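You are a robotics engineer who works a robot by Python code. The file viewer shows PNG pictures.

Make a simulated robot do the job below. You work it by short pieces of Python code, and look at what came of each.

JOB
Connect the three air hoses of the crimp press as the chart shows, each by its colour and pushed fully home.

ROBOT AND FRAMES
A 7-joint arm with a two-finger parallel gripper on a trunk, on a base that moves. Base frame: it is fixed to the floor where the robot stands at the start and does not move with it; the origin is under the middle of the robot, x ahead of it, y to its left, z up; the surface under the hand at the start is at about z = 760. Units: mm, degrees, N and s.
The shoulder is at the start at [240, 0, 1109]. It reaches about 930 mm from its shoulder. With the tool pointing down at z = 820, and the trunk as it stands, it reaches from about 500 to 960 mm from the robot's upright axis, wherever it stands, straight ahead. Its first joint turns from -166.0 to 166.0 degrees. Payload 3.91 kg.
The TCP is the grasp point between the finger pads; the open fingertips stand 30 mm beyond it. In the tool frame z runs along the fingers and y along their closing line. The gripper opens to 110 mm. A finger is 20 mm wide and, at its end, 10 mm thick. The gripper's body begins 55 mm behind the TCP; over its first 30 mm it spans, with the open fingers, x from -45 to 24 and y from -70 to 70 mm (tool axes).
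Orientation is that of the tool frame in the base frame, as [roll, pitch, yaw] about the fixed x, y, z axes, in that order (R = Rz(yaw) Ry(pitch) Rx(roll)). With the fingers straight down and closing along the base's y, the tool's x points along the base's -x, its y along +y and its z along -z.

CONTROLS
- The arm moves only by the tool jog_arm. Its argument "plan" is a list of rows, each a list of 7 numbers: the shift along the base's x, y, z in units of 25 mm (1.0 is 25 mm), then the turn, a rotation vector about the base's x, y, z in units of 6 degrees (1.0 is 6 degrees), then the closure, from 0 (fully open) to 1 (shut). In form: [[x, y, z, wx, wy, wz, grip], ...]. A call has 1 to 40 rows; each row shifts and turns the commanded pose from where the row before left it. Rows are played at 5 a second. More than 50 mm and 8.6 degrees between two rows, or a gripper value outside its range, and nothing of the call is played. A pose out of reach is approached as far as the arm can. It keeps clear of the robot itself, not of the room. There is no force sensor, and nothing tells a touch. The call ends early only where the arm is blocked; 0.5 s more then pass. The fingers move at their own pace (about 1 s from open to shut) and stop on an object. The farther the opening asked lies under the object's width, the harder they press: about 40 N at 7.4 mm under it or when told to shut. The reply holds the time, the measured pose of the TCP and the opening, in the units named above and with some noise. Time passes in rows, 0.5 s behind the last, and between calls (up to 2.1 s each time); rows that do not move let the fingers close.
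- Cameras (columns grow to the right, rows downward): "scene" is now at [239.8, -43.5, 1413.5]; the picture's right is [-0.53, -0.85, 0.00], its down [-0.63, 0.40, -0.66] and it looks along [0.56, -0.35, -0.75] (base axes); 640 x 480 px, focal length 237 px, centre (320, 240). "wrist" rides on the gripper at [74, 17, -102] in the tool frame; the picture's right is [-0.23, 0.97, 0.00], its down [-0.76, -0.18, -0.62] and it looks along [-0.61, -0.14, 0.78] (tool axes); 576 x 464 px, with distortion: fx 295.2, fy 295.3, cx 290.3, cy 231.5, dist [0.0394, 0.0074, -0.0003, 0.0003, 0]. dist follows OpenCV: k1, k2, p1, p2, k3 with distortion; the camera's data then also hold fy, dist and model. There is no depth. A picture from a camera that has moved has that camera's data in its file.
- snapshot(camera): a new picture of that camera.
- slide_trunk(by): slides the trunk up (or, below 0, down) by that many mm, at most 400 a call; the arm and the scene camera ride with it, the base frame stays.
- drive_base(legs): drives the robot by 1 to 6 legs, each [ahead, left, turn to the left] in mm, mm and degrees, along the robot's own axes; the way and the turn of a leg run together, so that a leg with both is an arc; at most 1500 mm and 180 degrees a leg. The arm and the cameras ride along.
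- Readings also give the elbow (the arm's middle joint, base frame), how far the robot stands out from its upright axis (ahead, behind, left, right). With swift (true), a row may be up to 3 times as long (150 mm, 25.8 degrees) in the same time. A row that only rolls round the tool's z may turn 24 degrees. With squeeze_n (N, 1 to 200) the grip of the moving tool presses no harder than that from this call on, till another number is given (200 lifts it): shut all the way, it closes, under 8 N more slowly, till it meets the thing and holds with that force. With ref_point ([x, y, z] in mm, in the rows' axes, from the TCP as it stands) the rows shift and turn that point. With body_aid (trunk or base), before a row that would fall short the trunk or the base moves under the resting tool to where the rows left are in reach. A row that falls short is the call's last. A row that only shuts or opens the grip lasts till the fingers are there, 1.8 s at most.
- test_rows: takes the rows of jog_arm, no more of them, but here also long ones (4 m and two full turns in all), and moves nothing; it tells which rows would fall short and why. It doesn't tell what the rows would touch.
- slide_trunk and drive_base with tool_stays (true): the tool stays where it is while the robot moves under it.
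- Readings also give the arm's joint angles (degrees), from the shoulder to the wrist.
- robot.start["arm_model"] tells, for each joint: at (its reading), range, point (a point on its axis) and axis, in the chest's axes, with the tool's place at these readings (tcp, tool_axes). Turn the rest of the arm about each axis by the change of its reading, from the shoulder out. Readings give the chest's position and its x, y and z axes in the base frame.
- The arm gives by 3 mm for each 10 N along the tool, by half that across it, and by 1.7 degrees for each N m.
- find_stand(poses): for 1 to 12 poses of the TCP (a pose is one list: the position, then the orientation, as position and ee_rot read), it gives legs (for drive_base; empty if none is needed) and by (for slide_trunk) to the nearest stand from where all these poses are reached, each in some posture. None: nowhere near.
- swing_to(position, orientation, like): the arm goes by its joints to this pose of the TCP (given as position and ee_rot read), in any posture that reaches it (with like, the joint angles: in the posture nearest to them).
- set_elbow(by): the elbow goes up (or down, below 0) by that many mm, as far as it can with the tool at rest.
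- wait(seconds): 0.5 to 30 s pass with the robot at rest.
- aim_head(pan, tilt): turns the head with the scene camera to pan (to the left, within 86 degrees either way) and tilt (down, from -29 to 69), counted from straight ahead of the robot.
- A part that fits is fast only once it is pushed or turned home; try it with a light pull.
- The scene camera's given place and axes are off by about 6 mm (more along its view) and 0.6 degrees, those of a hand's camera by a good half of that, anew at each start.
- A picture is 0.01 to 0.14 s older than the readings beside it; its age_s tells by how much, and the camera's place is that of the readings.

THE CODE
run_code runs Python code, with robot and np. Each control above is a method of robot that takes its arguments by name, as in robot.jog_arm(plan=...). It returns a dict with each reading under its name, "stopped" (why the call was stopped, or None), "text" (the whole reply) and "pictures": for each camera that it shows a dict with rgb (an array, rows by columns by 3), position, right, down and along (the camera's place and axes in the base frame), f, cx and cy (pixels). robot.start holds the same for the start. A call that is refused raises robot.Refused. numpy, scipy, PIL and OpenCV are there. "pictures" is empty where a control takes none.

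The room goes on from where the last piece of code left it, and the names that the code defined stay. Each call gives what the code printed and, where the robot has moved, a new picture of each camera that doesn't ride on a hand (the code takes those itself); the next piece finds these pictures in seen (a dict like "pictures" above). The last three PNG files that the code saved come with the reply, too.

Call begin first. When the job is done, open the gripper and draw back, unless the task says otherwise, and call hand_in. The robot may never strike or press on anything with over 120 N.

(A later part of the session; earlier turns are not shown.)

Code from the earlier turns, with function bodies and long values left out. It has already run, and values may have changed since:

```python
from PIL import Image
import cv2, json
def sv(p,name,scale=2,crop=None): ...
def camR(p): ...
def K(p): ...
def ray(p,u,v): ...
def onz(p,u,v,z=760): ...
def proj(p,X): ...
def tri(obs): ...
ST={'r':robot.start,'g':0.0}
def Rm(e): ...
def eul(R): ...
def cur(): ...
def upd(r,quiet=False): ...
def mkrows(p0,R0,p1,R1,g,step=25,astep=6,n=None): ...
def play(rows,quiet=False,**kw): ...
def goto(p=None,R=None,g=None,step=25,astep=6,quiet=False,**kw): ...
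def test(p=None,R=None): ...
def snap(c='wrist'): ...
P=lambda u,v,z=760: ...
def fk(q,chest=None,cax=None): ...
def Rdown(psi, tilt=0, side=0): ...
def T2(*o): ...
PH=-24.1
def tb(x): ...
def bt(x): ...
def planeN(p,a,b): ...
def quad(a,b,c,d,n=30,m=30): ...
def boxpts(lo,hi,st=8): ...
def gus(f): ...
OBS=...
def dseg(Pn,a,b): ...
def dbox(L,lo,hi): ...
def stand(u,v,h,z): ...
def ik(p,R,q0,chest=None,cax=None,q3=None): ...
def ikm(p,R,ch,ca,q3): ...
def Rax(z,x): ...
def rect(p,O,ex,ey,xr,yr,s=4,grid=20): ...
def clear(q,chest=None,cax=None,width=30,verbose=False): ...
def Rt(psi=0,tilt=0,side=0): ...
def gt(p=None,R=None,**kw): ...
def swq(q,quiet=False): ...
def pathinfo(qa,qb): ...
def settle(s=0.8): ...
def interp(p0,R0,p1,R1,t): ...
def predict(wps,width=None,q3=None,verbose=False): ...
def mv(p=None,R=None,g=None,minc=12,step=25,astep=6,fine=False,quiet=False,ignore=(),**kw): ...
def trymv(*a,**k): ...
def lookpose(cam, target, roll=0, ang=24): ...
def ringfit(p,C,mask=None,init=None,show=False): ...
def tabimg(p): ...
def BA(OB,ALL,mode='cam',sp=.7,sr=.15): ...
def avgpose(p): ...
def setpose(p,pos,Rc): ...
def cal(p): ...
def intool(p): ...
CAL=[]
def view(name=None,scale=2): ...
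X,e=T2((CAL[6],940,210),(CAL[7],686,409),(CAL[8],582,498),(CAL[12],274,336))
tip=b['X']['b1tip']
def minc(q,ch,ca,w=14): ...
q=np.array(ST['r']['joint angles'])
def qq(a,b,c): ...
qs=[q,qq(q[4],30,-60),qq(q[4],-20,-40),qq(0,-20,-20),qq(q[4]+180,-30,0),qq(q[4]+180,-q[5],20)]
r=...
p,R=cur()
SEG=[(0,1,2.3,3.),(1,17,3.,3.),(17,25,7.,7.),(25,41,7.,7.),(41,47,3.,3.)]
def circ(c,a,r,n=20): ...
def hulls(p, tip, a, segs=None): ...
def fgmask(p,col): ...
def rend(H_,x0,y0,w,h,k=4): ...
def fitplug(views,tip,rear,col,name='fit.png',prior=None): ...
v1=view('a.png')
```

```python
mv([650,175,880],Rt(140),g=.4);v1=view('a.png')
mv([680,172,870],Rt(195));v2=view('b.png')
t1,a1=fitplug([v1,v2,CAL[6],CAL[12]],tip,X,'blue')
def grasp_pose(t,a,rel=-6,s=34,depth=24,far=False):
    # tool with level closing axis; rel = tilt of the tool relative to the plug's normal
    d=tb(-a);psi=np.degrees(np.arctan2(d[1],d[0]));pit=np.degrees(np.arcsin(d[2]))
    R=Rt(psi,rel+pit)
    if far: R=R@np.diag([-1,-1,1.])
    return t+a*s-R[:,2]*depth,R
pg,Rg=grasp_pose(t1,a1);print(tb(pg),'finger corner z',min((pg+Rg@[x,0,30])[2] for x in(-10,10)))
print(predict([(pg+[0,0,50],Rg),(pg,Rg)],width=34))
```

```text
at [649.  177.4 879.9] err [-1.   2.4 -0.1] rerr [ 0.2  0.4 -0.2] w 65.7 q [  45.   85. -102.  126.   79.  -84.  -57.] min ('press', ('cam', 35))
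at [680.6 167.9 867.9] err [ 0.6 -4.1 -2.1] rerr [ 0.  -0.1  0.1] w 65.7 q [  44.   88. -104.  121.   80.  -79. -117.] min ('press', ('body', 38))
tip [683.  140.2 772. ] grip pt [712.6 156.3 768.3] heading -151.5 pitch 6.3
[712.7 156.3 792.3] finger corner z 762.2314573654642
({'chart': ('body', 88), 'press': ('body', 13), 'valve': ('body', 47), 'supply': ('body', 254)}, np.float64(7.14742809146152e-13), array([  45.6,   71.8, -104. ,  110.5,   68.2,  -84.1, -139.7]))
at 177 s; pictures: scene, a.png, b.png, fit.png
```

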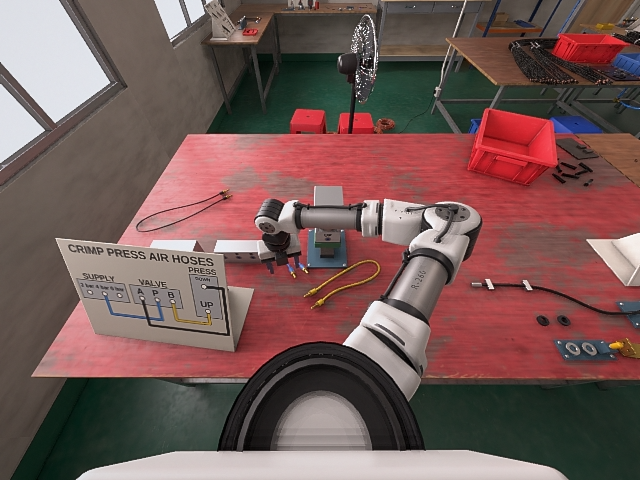

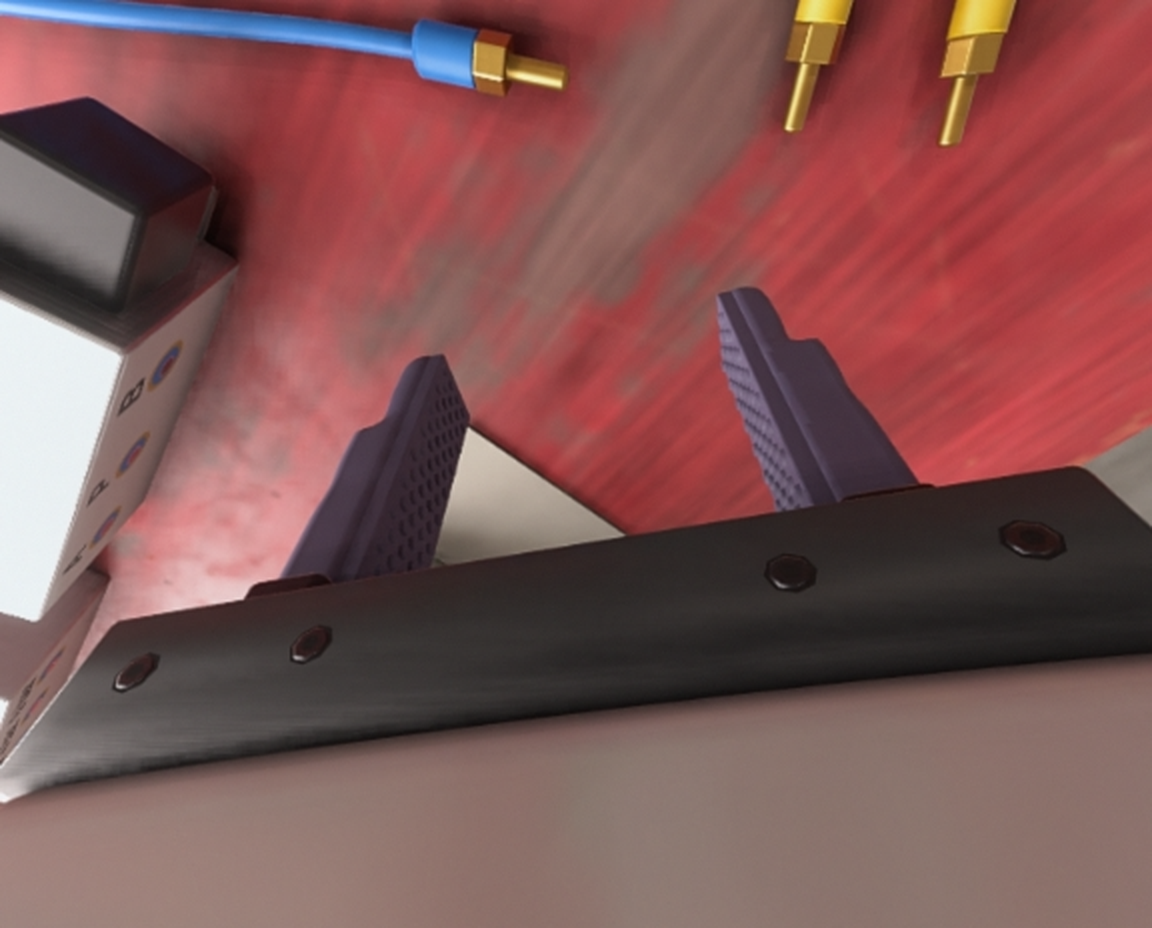

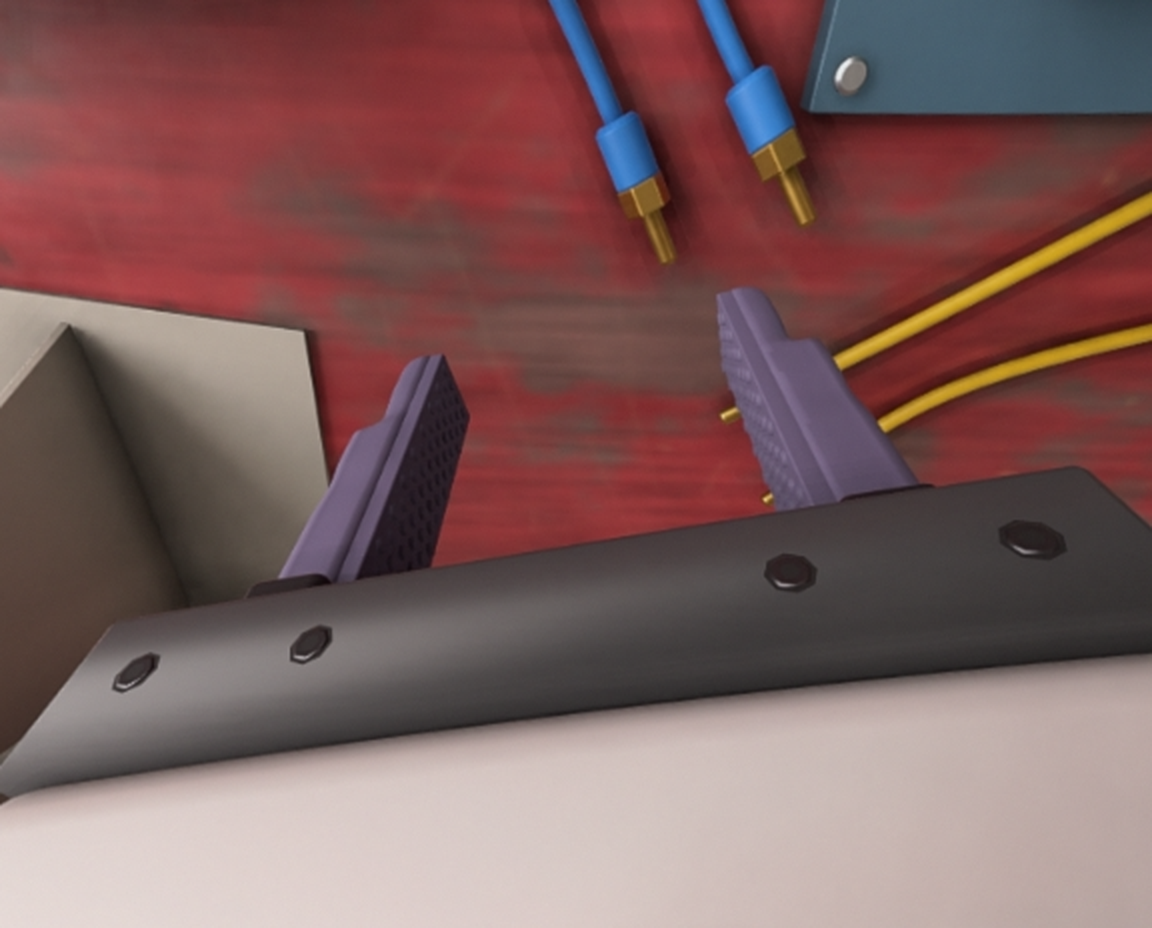

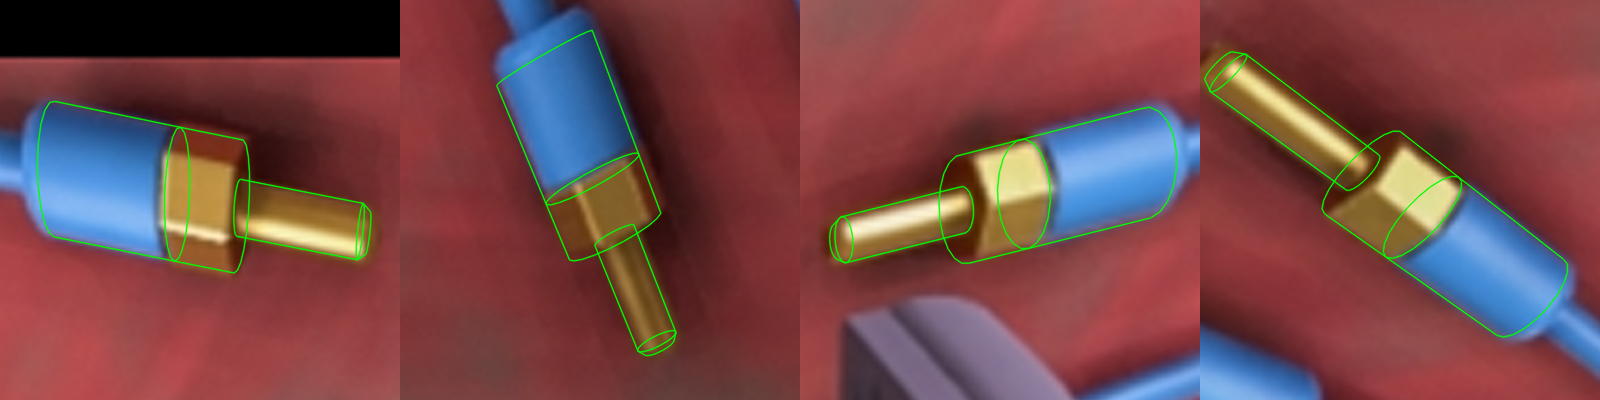

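```python
SEG=[(0,1,2.3,3.),(1,17.5,3.,3.),(17.5,25.5,7.,7.),(25.5,42,7.,7.),(42,43.5,7,5.5),(43,48,3.,3.)]
t1,a1=fitplug([v1,v2,CAL[6],CAL[12]],t1,t1+a1*40,'blue')
pg,Rg=grasp_pose(t1,a1,s=34.5,depth=23.5)
mv(tb(pg)+[0,3,45],Rg,g=.68,minc=8)
mv(tb(pg)+[0,0,14],Rg,fine=True,minc=8,step=12)
v3=view('a.png')
t1,a1=fitplug([v1,v2,v3],t1,t1+a1*40,'blue')
```

```text
tip [682.4 139.8 772.1] grip pt [712.1 156.  768.2] heading -151.5 pitch 6.5
at [712.8 159.5 839.3] err [0.1 0.2 2.7] rerr [ 0.1 -0.4  0.1] w 34.9 q [  43.   86. -106.  114.   80.  -77. -136.] min ('press', ('fore', 16))
at [714.6 157.  806.2] err [1.9 0.7 0.6] rerr [0.1 0.1 0.1] w 34.9 q [  43.   83. -110.  111.   77.  -75. -136.] min ('press', ('fore', 11))
tip [683.  139.9 774. ] grip pt [712.6 155.8 768.5] heading -151.6 pitch 9.4
at 186 s; pictures: scene, a.png, fit.png
```

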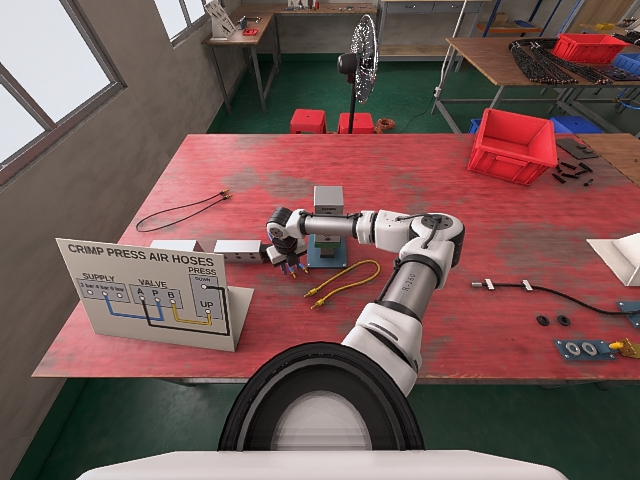

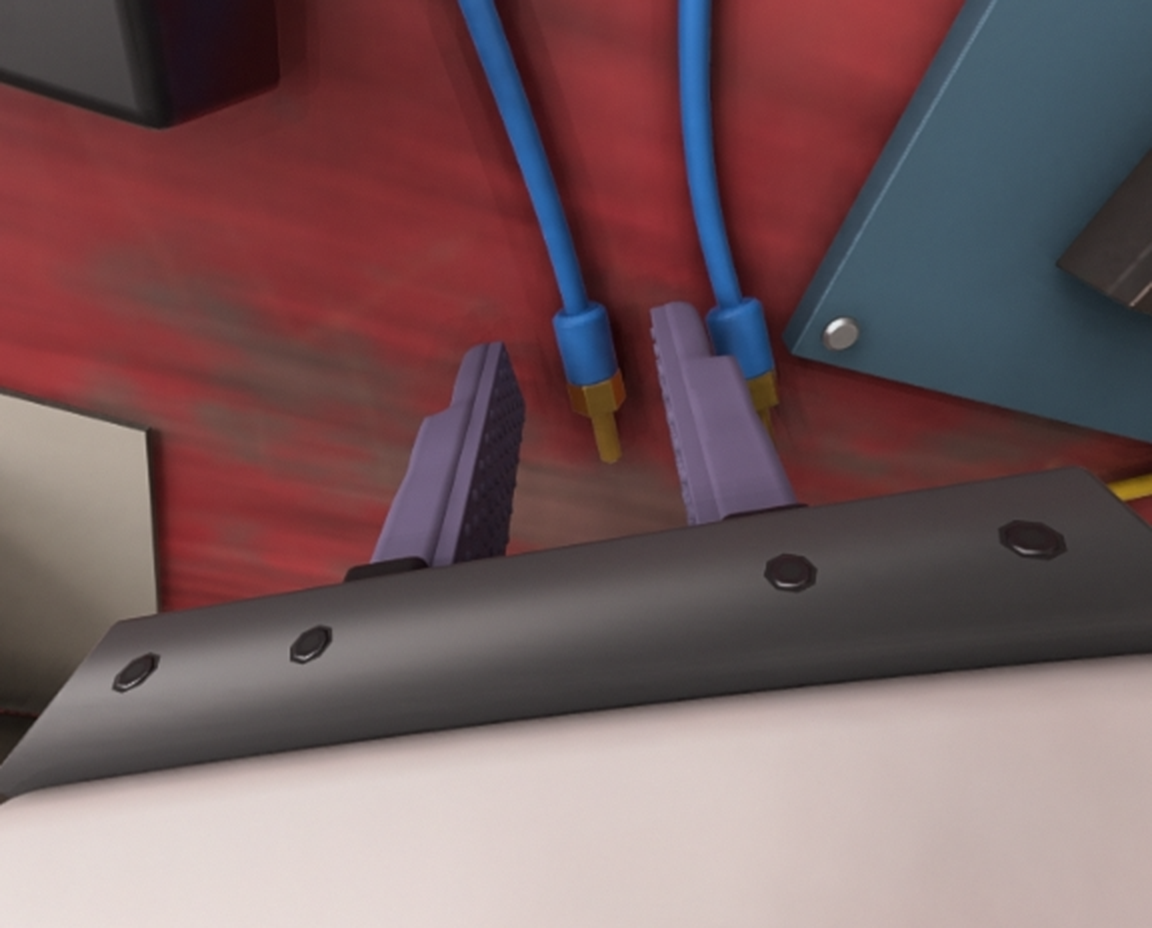

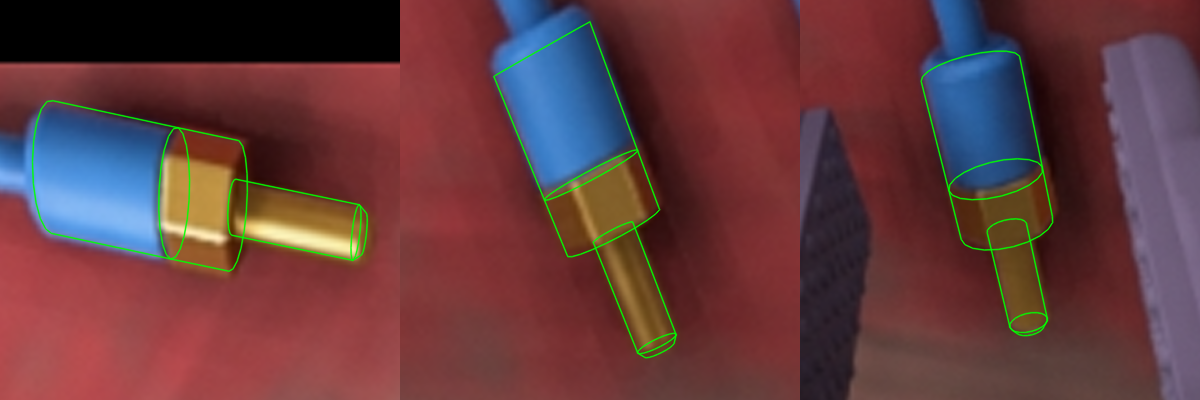

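```python
def rel(dp=(0,0,0),rv=(0,0,0),g=None,n=None,s=.8,quiet=False,**kw):
    # dp, rv in table axes
    if g is not None: ST['g']=g
    dp=bt(dp);rv=bt(rv)
    if n is None: n=int(max(1,np.ceil(np.linalg.norm(dp)/12),np.ceil(np.linalg.norm(rv)/4)))
    r=play([list(map(float,list(dp/n/25)+list(rv/n/6)+[ST['g']]))]*n,True,**kw)
    st=r['stopped'];r=settle(s)
    if not quiet: print('at',tb(cur()[0]),'w',r['width'],'stop',st,'q',np.round(r['joint angles']),'min',min(clear(r['joint angles'],width=r['width']).items(),key=lambda x:x[1][1]))
    return r
t1,a1=fitplug([v1,v2,v3,CAL[6],CAL[12]],t1,t1+a1*40,'blue')
pg,Rg=grasp_pose(t1,a1,s=34.5,depth=23.3)
print(tb(v3['T'][0]),tb(pg))
rel(tb(pg-v3['T'][0]),n=3)
v4=view('a.png');print(tb(v4['T'][0]))
def intoolframe(v,t,a): T,R=v['T'];return (t-T)@R,a@R
print(intoolframe(v4,t1+a1*34.5,a1*100))
```

```text
tip [682.6 139.9 772.2] grip pt [712.2 155.8 767.6] heading -151.7 pitch 7.8
[713.5 156.5 805.8] [713.3 156.4 790.8]
at [713.  157.4 789.7] w 34.9 stop None q [  42.   82. -111.  110.   75.  -74. -136.] min ('press', ('fore', 11))
[712.5 157.2 789.8]
(array([-0.1,  0.9, 22.3]), array([99.3,  0.3, 12. ]))
at 188 s; pictures: scene, fit.png, a.png
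```

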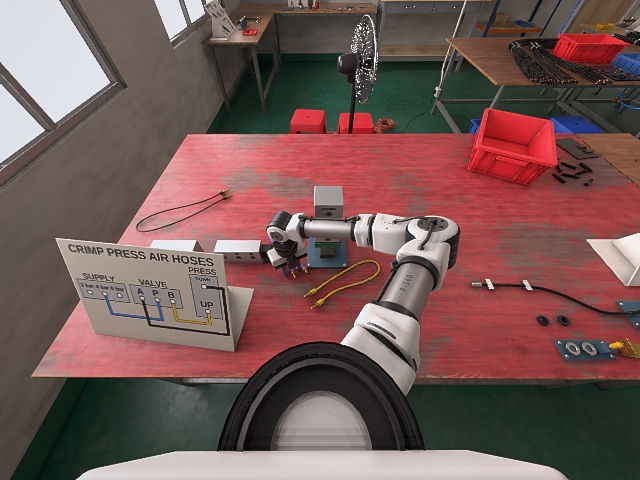

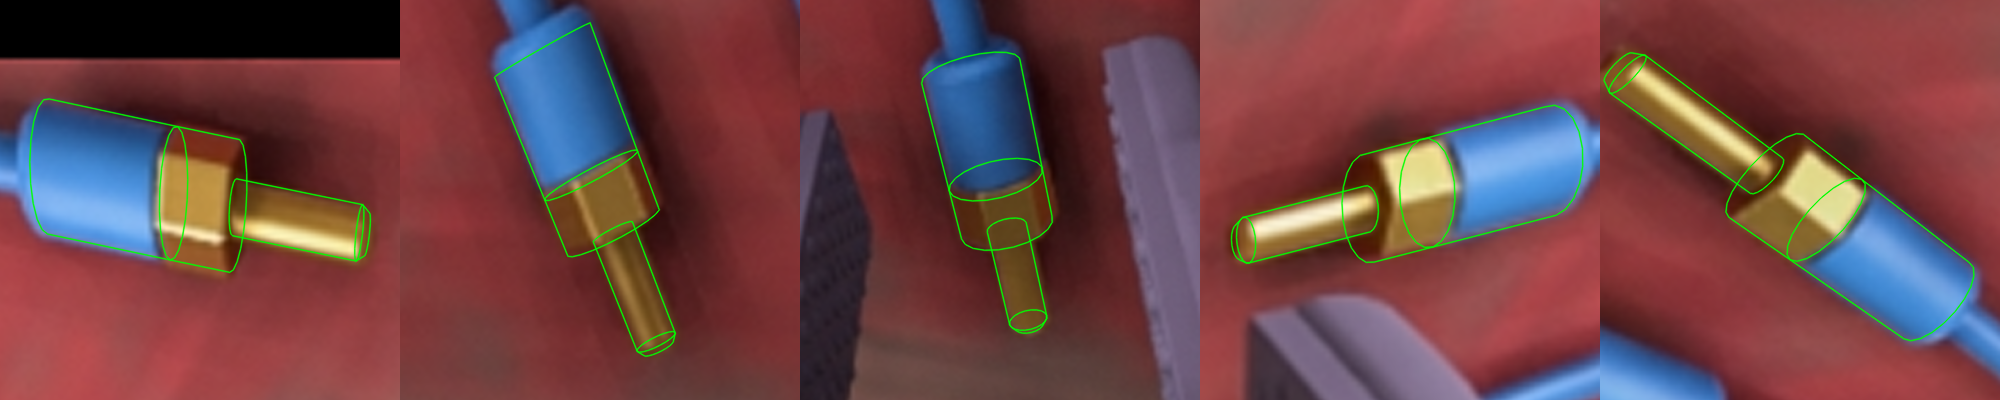

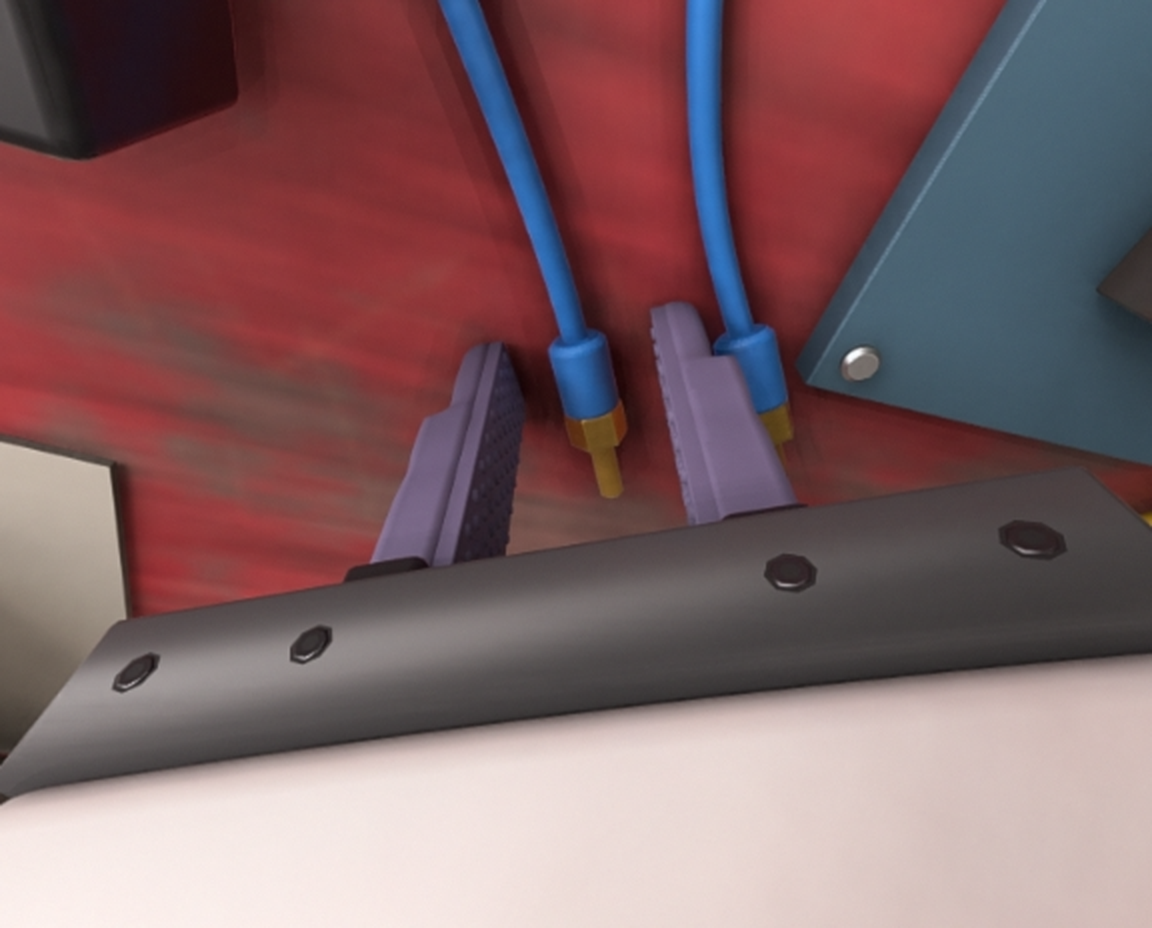

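```python
rel([0,0,1])
v5=view()
rel(g=1.0,n=1,squeeze_n=14)
rel(g=1.0,n=3,squeeze_n=200)
v6=view('a.png')
rel([-8,8,25],n=4)
v7=view('b.png')
def crop(p,box=(250,135,340,275),k=6):
    return np.array(Image.fromarray(p['rgb'].astype(np.uint8)).crop(box).resize(((box[2]-box[0])*k,(box[3]-box[1])*k),Image.BICUBIC))
Image.fromarray(np.hstack([crop(v) for v in (v5,v6,v7)])).save('c.png')
```

```text
at [712.9 156.2 791. ] w 34.9 stop None q [  42.   82. -111.  110.   75.  -74. -136.] min ('press', ('fore', 11))
at [712.9 156.2 791. ] w 14.0 stop None q [  42.   82. -111.  110.   75.  -74. -136.] min ('press', ('fore', 12))
at [712.9 156.2 791. ] w 13.4 stop None q [  42.   82. -111.  110.   75.  -74. -136.] min ('press', ('fore', 12))
at [705.9 163.3 819.9] w 13.4 stop None q [  42.   84. -108.  113.   77.  -77. -134.] min ('press', ('fore', 19))
at 196 s; pictures: scene, a.png, b.png, c.png
```

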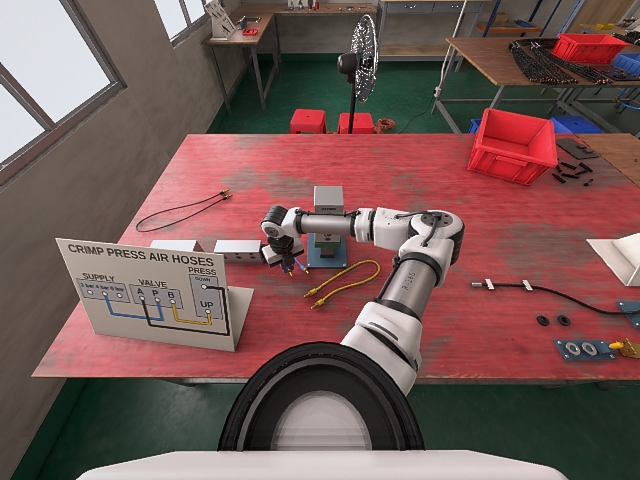

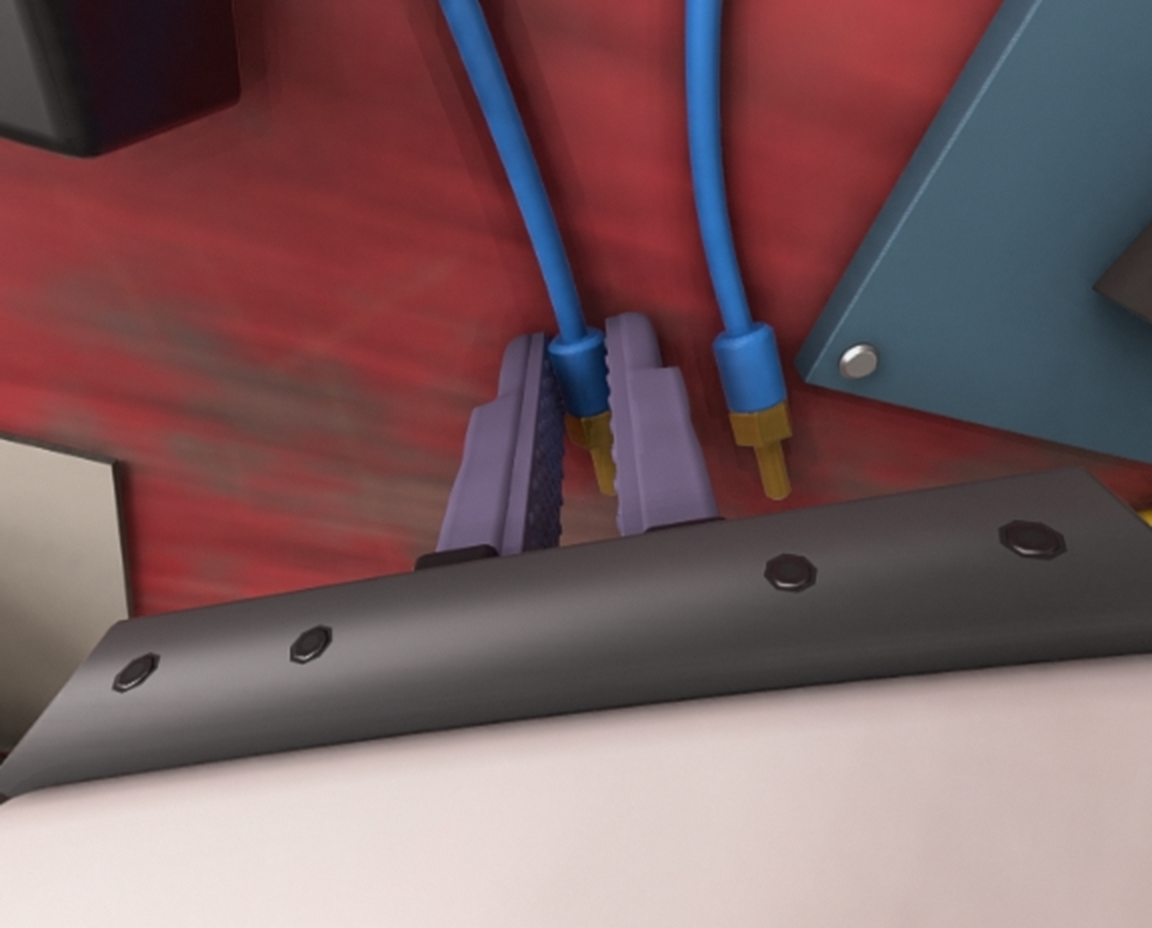

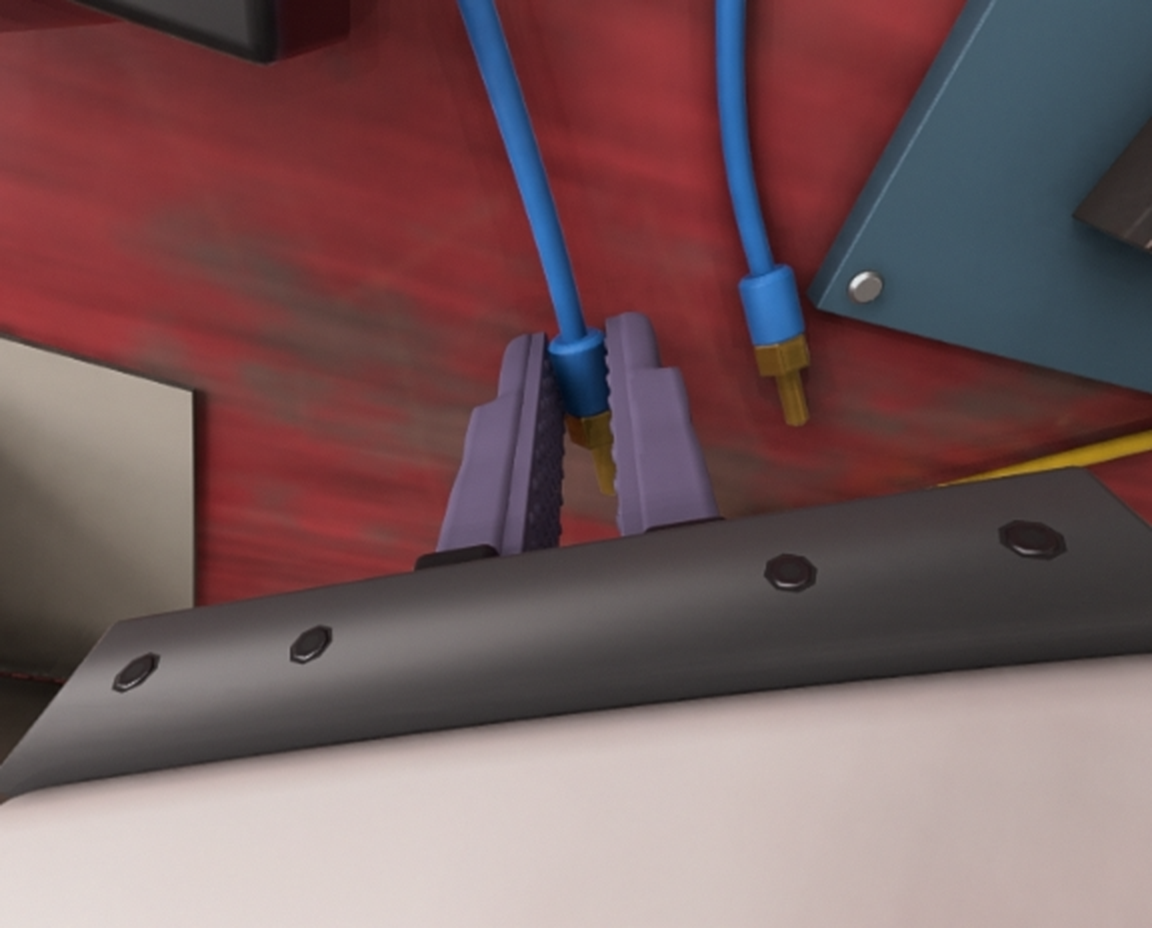

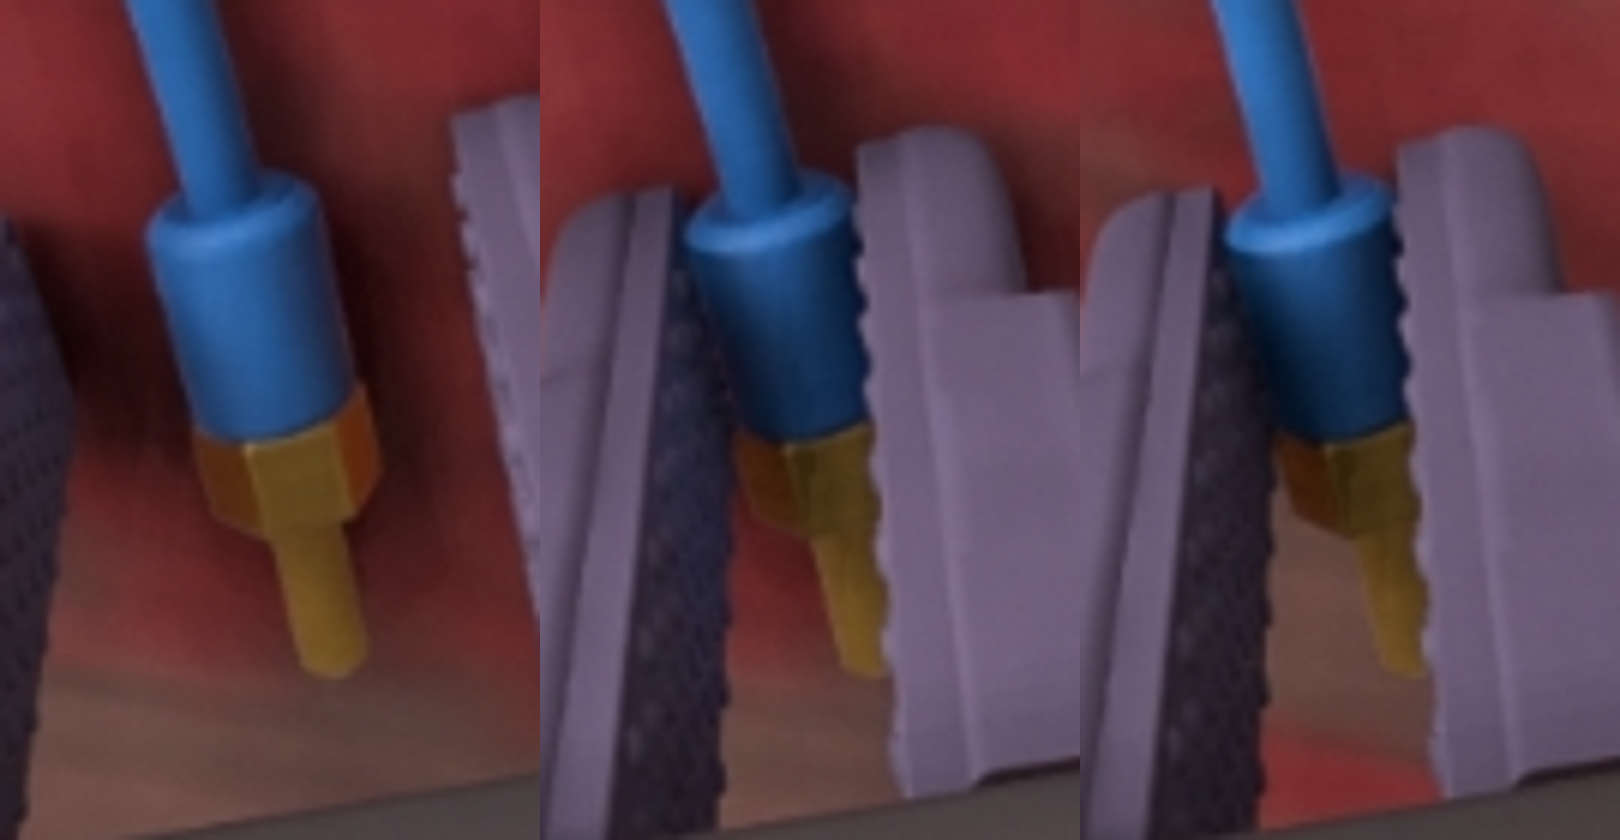

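```python
def inhand_from(v,t,a,col):
    tt,aa=intoolframe(v,t,a);c0=tt+aa*30
    print('prior',tt,np.degrees(np.arctan2(aa[2],aa[0])))
    pr=lambda t,a:np.r_[(t+a*30-c0)/.6,(a-aa)/.02]*1.0
    t2,a2=fitplug([intool(v)],tt,tt+aa*40,col,'fit.png',pr)
    print('in hand tip',t2,'axis',np.round(a2*100,1),'pitch',np.degrees(np.arctan2(a2[2],a2[0])))
    return t2,a2
HT,HA=inhand_from(v5,t1,a1,'blue')
REF=v7
mv([660,160,850],Rt(205),g=1.,step=15)
mv([635,155,860],Rt(140),step=15)
mv([630,150,860],Rt(90),step=15)
v=view('a.png');s=snap('scene');sv(s,'s.png',5,crop=(180,170,400,350))
```

```text
prior [-33.7   0.3  19.4] 6.905354246194507
tip [-30.3 -13.4  17.1] grip pt [ 0.4  0.2 22.7] heading -156.2 pitch -9.4
in hand tip [-33.1   0.1  17.1] axis [98.7 -0.4 16.3] pitch 9.379863266531066
at [659.8 159.7 849. ] err [-0.2 -0.3 -1. ] rerr [ 0.3 -0.1 -0.1] w 13.4 q [  46.   85. -106.  124.   77.  -79. -125.] min ('press', ('body', 45))
at [636.4 157.3 858. ] err [ 1.4  2.3 -2. ] rerr [ 0.  -0.1  0. ] w 13.4 q [  50.   79. -103.  128.   73.  -87.  -59.] min ('press', ('cam', 34))
at [628.2 149.3 860.3] err [-1.8 -0.7  0.3] rerr [-0.   0.2  0.1] w 13.4 q [  53.   73. -100.  130.   70.  -93.  -12.] min ('press', ('body', 66))
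at 206 s; pictures: scene, fit.png, a.png, s.png
```

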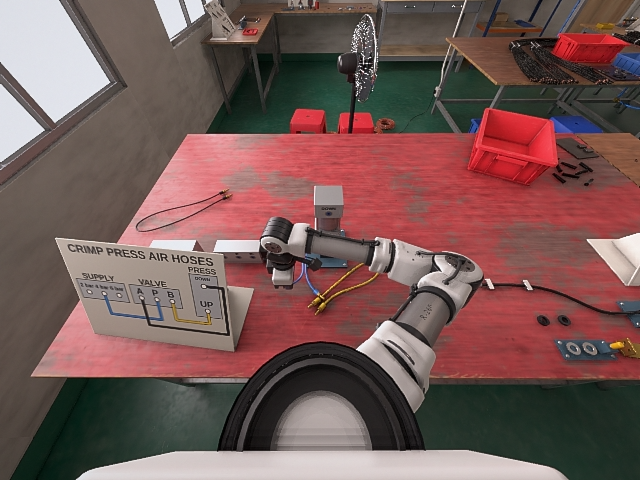

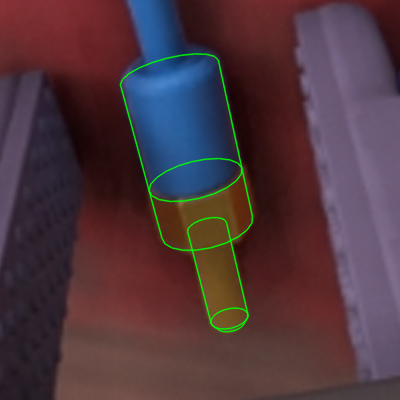

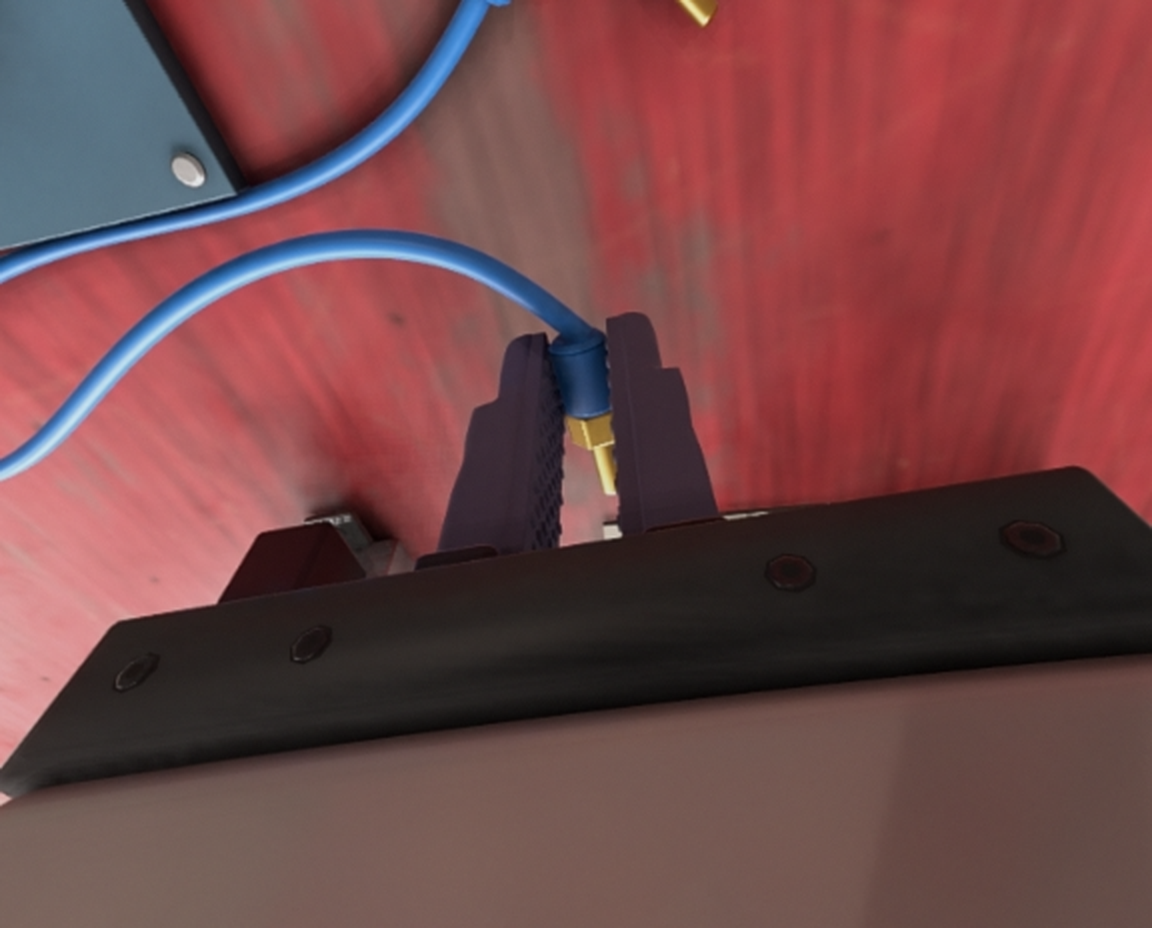

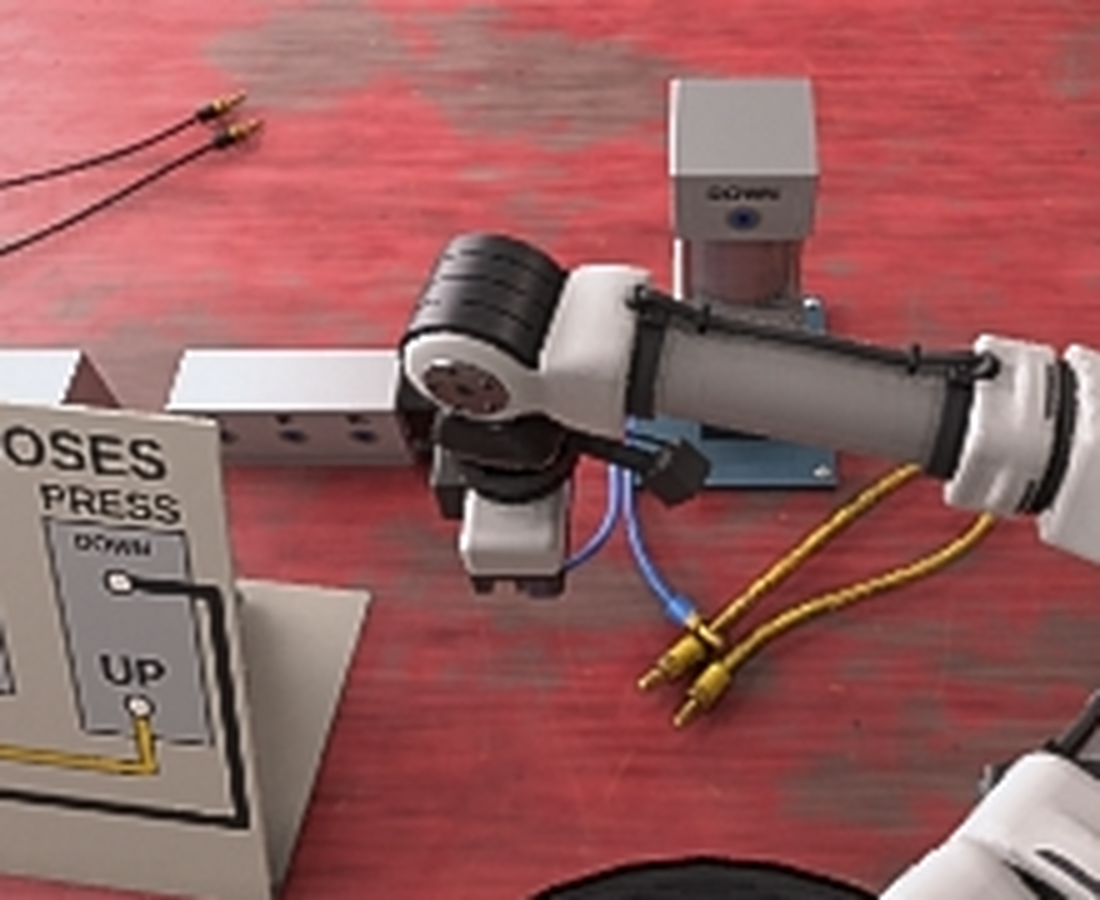

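```python
def mksegs(sh):
    Lp,Lh,Lt,rs,rp,rh=sh
    return [(0,1,rp-.7,rp,1),(1,Lp,rp,rp,1),(Lp,Lh,rh,rh,1),(Lh,Lt-1.6,rs,rs,2),(Lt-1.6,Lt-.5,rs,rs-.5,2),(Lt-.5,Lt,rs-.5,rs-1.6,2),(Lt,Lt+5,3.,3.,2)]
def rend2(p,t,a,segs,x0,y0,w,h,k=5,sh2=(0,0)):
    sc=(p['position']-t)@a;Hh=hulls(p,t,a,[s[:4] for s in segs]);m=np.zeros((h*k,w*k),np.uint8)
    for j in sorted(range(len(segs)),key=lambda j:-max(segs[j][0]-sc,sc-segs[j][1])):
        cv2.fillConvexPoly(m,np.round(((Hh[j]+sh2-[x0,y0]+.5)*k-.5)*16).astype(np.int32),int(segs[j][4]),cv2.LINE_8,4)
    return np.stack([cv2.resize((m==l).astype(np.float32),(w,h),interpolation=cv2.INTER_AREA) for l in(1,2)],-1)
def fit2(views,tip,a,col,sh0,fitshape=False,prior=None,sig=.35,name='fit.png',occ=None,blurs=(1.5,.7)):
    e1=np.cross(a,[0,0,1.]);e1/=np.linalg.norm(e1);e2=np.cross(a,e1);c0=tip+a*25;nv=len(views);sh0=np.array(sh0,float)
    def pose(x):
        aa=a+e1*x[3]/25+e2*x[4]/25;aa/=np.linalg.norm(aa);return c0+x[:3]-aa*25,aa
    n=5+2*nv+(6 if fitshape else 0);x=np.zeros(n);F=[np.stack(fgmask(p,col),-1) for p in views]
    shp=lambda x:sh0+(x[5+2*nv:] if fitshape else 0)
    def mix(M): return M.sum(-1,keepdims=True).clip(0,1) if col=='yellow' else M
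    for blur in blurs:
        D=[]
        for j,(p,M) in enumerate(zip(views,F)):
            t,aa=pose(x);al=np.vstack(hulls(p,t,aa));x0,y0=np.maximum(al.min(0)-12,0).astype(int);x1,y1=np.minimum(al.max(0)+12,[576,464]).astype(int)
            w,h=x1-x0,y1-y0;W=rend(hulls(p,t,aa,[(-5,17,6,6),(14,43,10.5,10.5)]),x0,y0,w,h)
            if occ is not None: W=W*occ[y0:y1,x0:x1]
            D.append((p,x0,y0,w,h,W[...,None],mix(cv2.GaussianBlur(M[y0:y1,x0:x1],(0,0),blur)),295/np.linalg.norm(t-p['position'])))
        def f(x):
            t,aa=pose(x);sg=mksegs(shp(x))
            return np.concatenate([((mix(cv2.GaussianBlur(rend2(p,t,aa,sg,x0,y0,w,h,5,x[5+2*j:7+2*j]*pm),(0,0),np.hypot(blur,.4)))-M)*W).ravel() for j,(p,x0,y0,w,h,W,M,pm) in enumerate(D)]+[x[5:5+2*nv]/sig*.5]+([prior(t,aa)*.5] if prior else []))
        for it in range(7):
            r0=f(x);J=np.array([(f(x+d)-f(x-d))/.4 for d in np.eye(n)*.2]).T
            dx=-np.linalg.solve(J.T@J+np.eye(n)*.02,J.T@r0);x=x+np.clip(dx,-2,2)
            if np.abs(dx).max()<.03: break
    t,aa=pose(x);T=[]
    for j,p in enumerate(views):
        c=proj(p,t+aa*22)[0];hw=max(25,int(32*295/np.linalg.norm(t-p['position'])));k=400/(2*hw)
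        M=np.array([[k,0,200-c[0]*k],[0,k,200-c[1]*k]]);im=cv2.warpAffine(p['rgb'].astype(np.uint8),M,(400,400),flags=cv2.INTER_CUBIC)
        for hl in hulls(p,t,aa,[s[:4] for s in mksegs(shp(x))])[:4]: cv2.polylines(im,[np.round(((hl+x[5+2*j:7+2*j]*D[j][-1])*k+M[:,2])*16).astype(np.int32)],True,(0,255,0),1,cv2.LINE_AA,4)
        T.append(im)
    while len(T)>4 and len(T)%4: T.append(T[0]*0)
    if name: Image.fromarray(np.hstack(T) if len(T)<=4 else np.vstack([np.hstack(T[i:i+4]) for i in range(0,len(T),4)])).save(name)
    d=tb(-aa);print('tip',tb(t),'grip pt',tb(t+aa*34.5),'heading %.1f pitch %.1f'%(np.degrees(np.arctan2(d[1],d[0])),np.degrees(np.arcsin(d[2]))),'shape',np.round(shp(x),2).tolist(),'shifts',x[5:5+2*nv])
    return t,aa,shp(x)
t1,a1,SH=fit2([v1,v2,v3,v5,CAL[6],CAL[11],CAL[12],CAL[7]],t1,a1,'blue',[17.5,25.5,43.5,7,3,7],True)
print(intoolframe(v5,t1,a1*100))
```

```text
tip [682.1 139.7 772.1] grip pt [712.1 155.9 767.1] heading -151.6 pitch 8.2 shape [17.94, 26.34, 44.81, 7.07, 3.63, 7.25] shifts [ 0.   0.5  0.1 -0.8  0.4 -0.5 -0.4  0.5  0.1 -0.  -0.3 -0.1 -0.4  0.1 -0.1  0. ]
(array([-34.3,   0.2,  19.5]), array([99.2,  0.3, 12.8]))
at 206 s; pictures: fit.png
```

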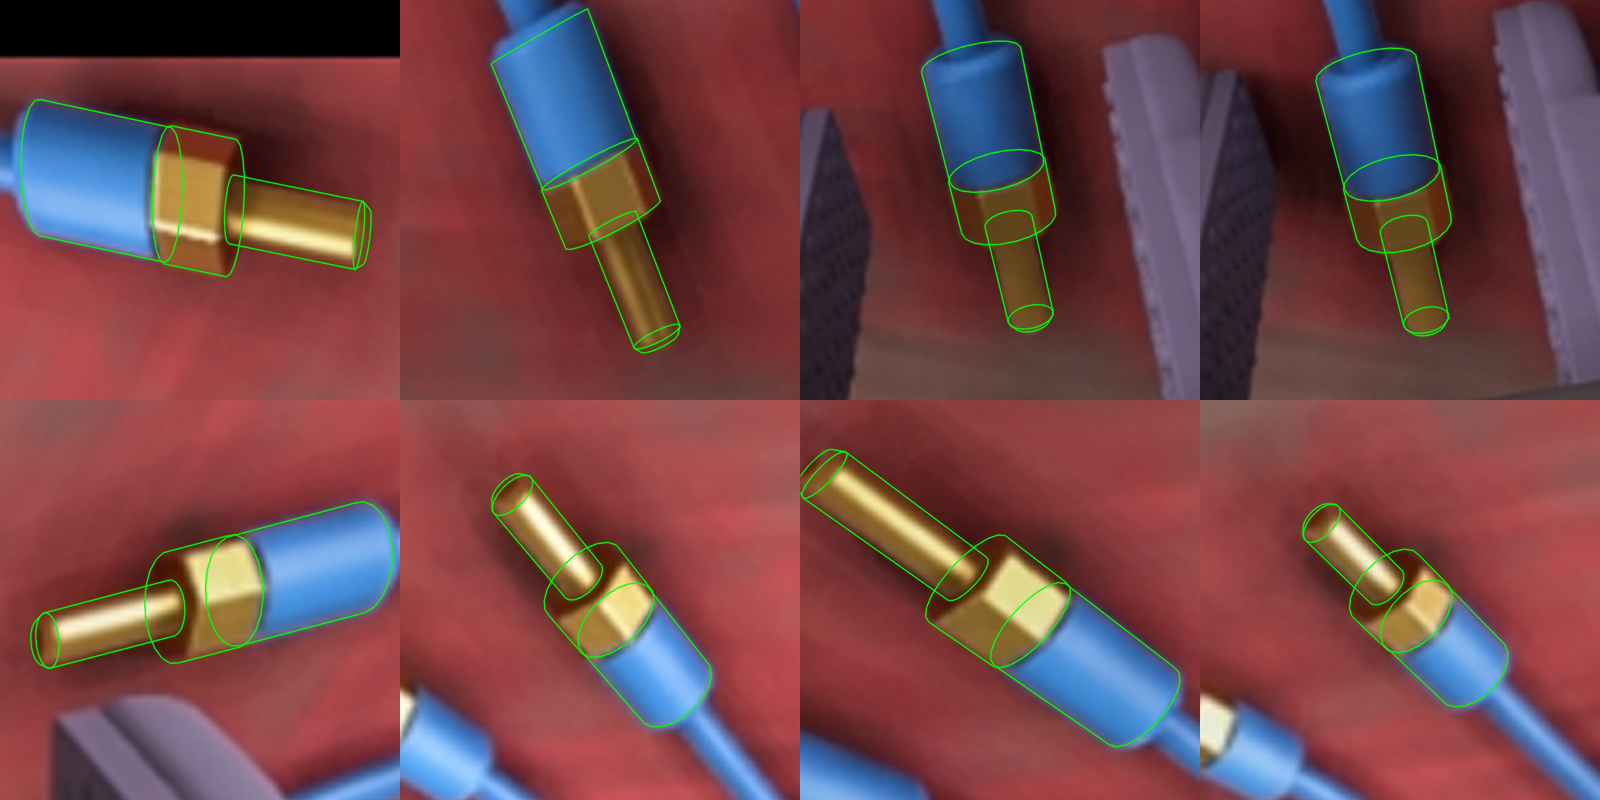

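```python
def inhand_from(v,t,a,col):
    tt,aa=intoolframe(v,t,a);c0=tt+aa*30
    print('prior',tt,np.degrees(np.arctan2(aa[2],aa[0])))
    pr=lambda t,a:np.r_[(t+a*30-c0)/.5,(a-aa)/.012]
    t2,a2,_=fit2([intool(v)],tt,aa,col,SH,False,pr,sig=.01,name=None)
    t2=t2+a2*.4
    print('in hand tip',t2,'axis',np.round(a2*100,1),'pitch',np.degrees(np.arctan2(a2[2],a2[0])))
    return t2,a2
HT,HA=inhand_from(v5,t1,a1,'blue');HT[1]=0;HA[1]=0;HA/=np.linalg.norm(HA)
HELD=True
_clear0=clear
def clear(q,chest=None,cax=None,width=30,verbose=False):
    out=_clear0(q,chest,cax,width,verbose)
    if HELD:
        p,R,_,_=fk(q,chest,cax)
        for k,O in OBS.items():
            d=round(min(dseg(bt(O),p+R@(HT+HA*3),p+R@(HT+HA*18)).min()-3,dseg(bt(O),p+R@(HT+HA*22),p+R@(HT+HA*44)).min()-7))
            if d<out[k][1]: out[k]=('plug',d)
    return out
def insR(side,extra=0):
    return Rt(0,-np.degrees(np.arctan2(HA[2],HA[0]))+extra,side)
def tcp_for(tip_t,R): return tb(bt(tip_t)-R@HT)
print(tb(insR(22)@HA))
mv([665,190,865],Rt(50),step=15)
mv([700,240,880],Rt(20,-5,10),step=15)
mv([735,330,895],Rt(5,-8,20),step=15)
v=view('a.png');s=snap('scene');sv(s,'s.png',5,crop=(160,170,400,350))
```

```text
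prior [-34.3   0.2  19.5] 7.365946341959551
tip [-31.5 -14.2  19.2] grip pt [-0.3 -0.3 23.9] heading -156.0 pitch -7.7 shape [17.94, 26.34, 44.81, 7.07, 3.63, 7.25] shifts [ 0. -0.]
in hand tip [-34.2  -0.1  19.3] axis [99.1 -0.1 13.4] pitch 7.726399042001612
[-1.  0.  0.]
at [664.8 190.6 863.1] err [-0.2  0.6 -1.9] rerr [-0.  -0.  -0.3] w 13.4 q [ 44.  67. -94. 122.  68. -99.  27.] min ('chart', ('body', 48))
at [700.2 238.2 880.9] err [ 0.2 -1.8  0.9] rerr [0.4 0.  0.2] w 13.4 q [  36.   62.  -83.  109.   76. -100.   50.] min ('press', ('fore', 22))
Traceback (most recent call last):
  File "code42", line 27, in <module>
    mv([735,330,895],Rt(5,-8,20),step=15)
    ~~^^^^^^^^^^^^^^^^^^^^^^^^^^^^^^^^^^^
  File "code24", line 20, in mv
    if bad or e>3: raise RuntimeError(f'unsafe {worst} e={e:.1f} q={q.round()}')
                   ^^^^^^^^^^^^^^^^^^^^^^^^^^^^^^^^^^^^^^^^^^^^^^^^^^^^^^^^^^^^^
RuntimeError: unsafe {'chart': ('cam', 22), 'press': ('fore', 5), 'valve': ('fing', 27), 'supply': ('fing', 131)} e=0.0 q=[ 26.  69. -83.  97.  85. -84.  63.]
at 211 s; pictures: scene
```

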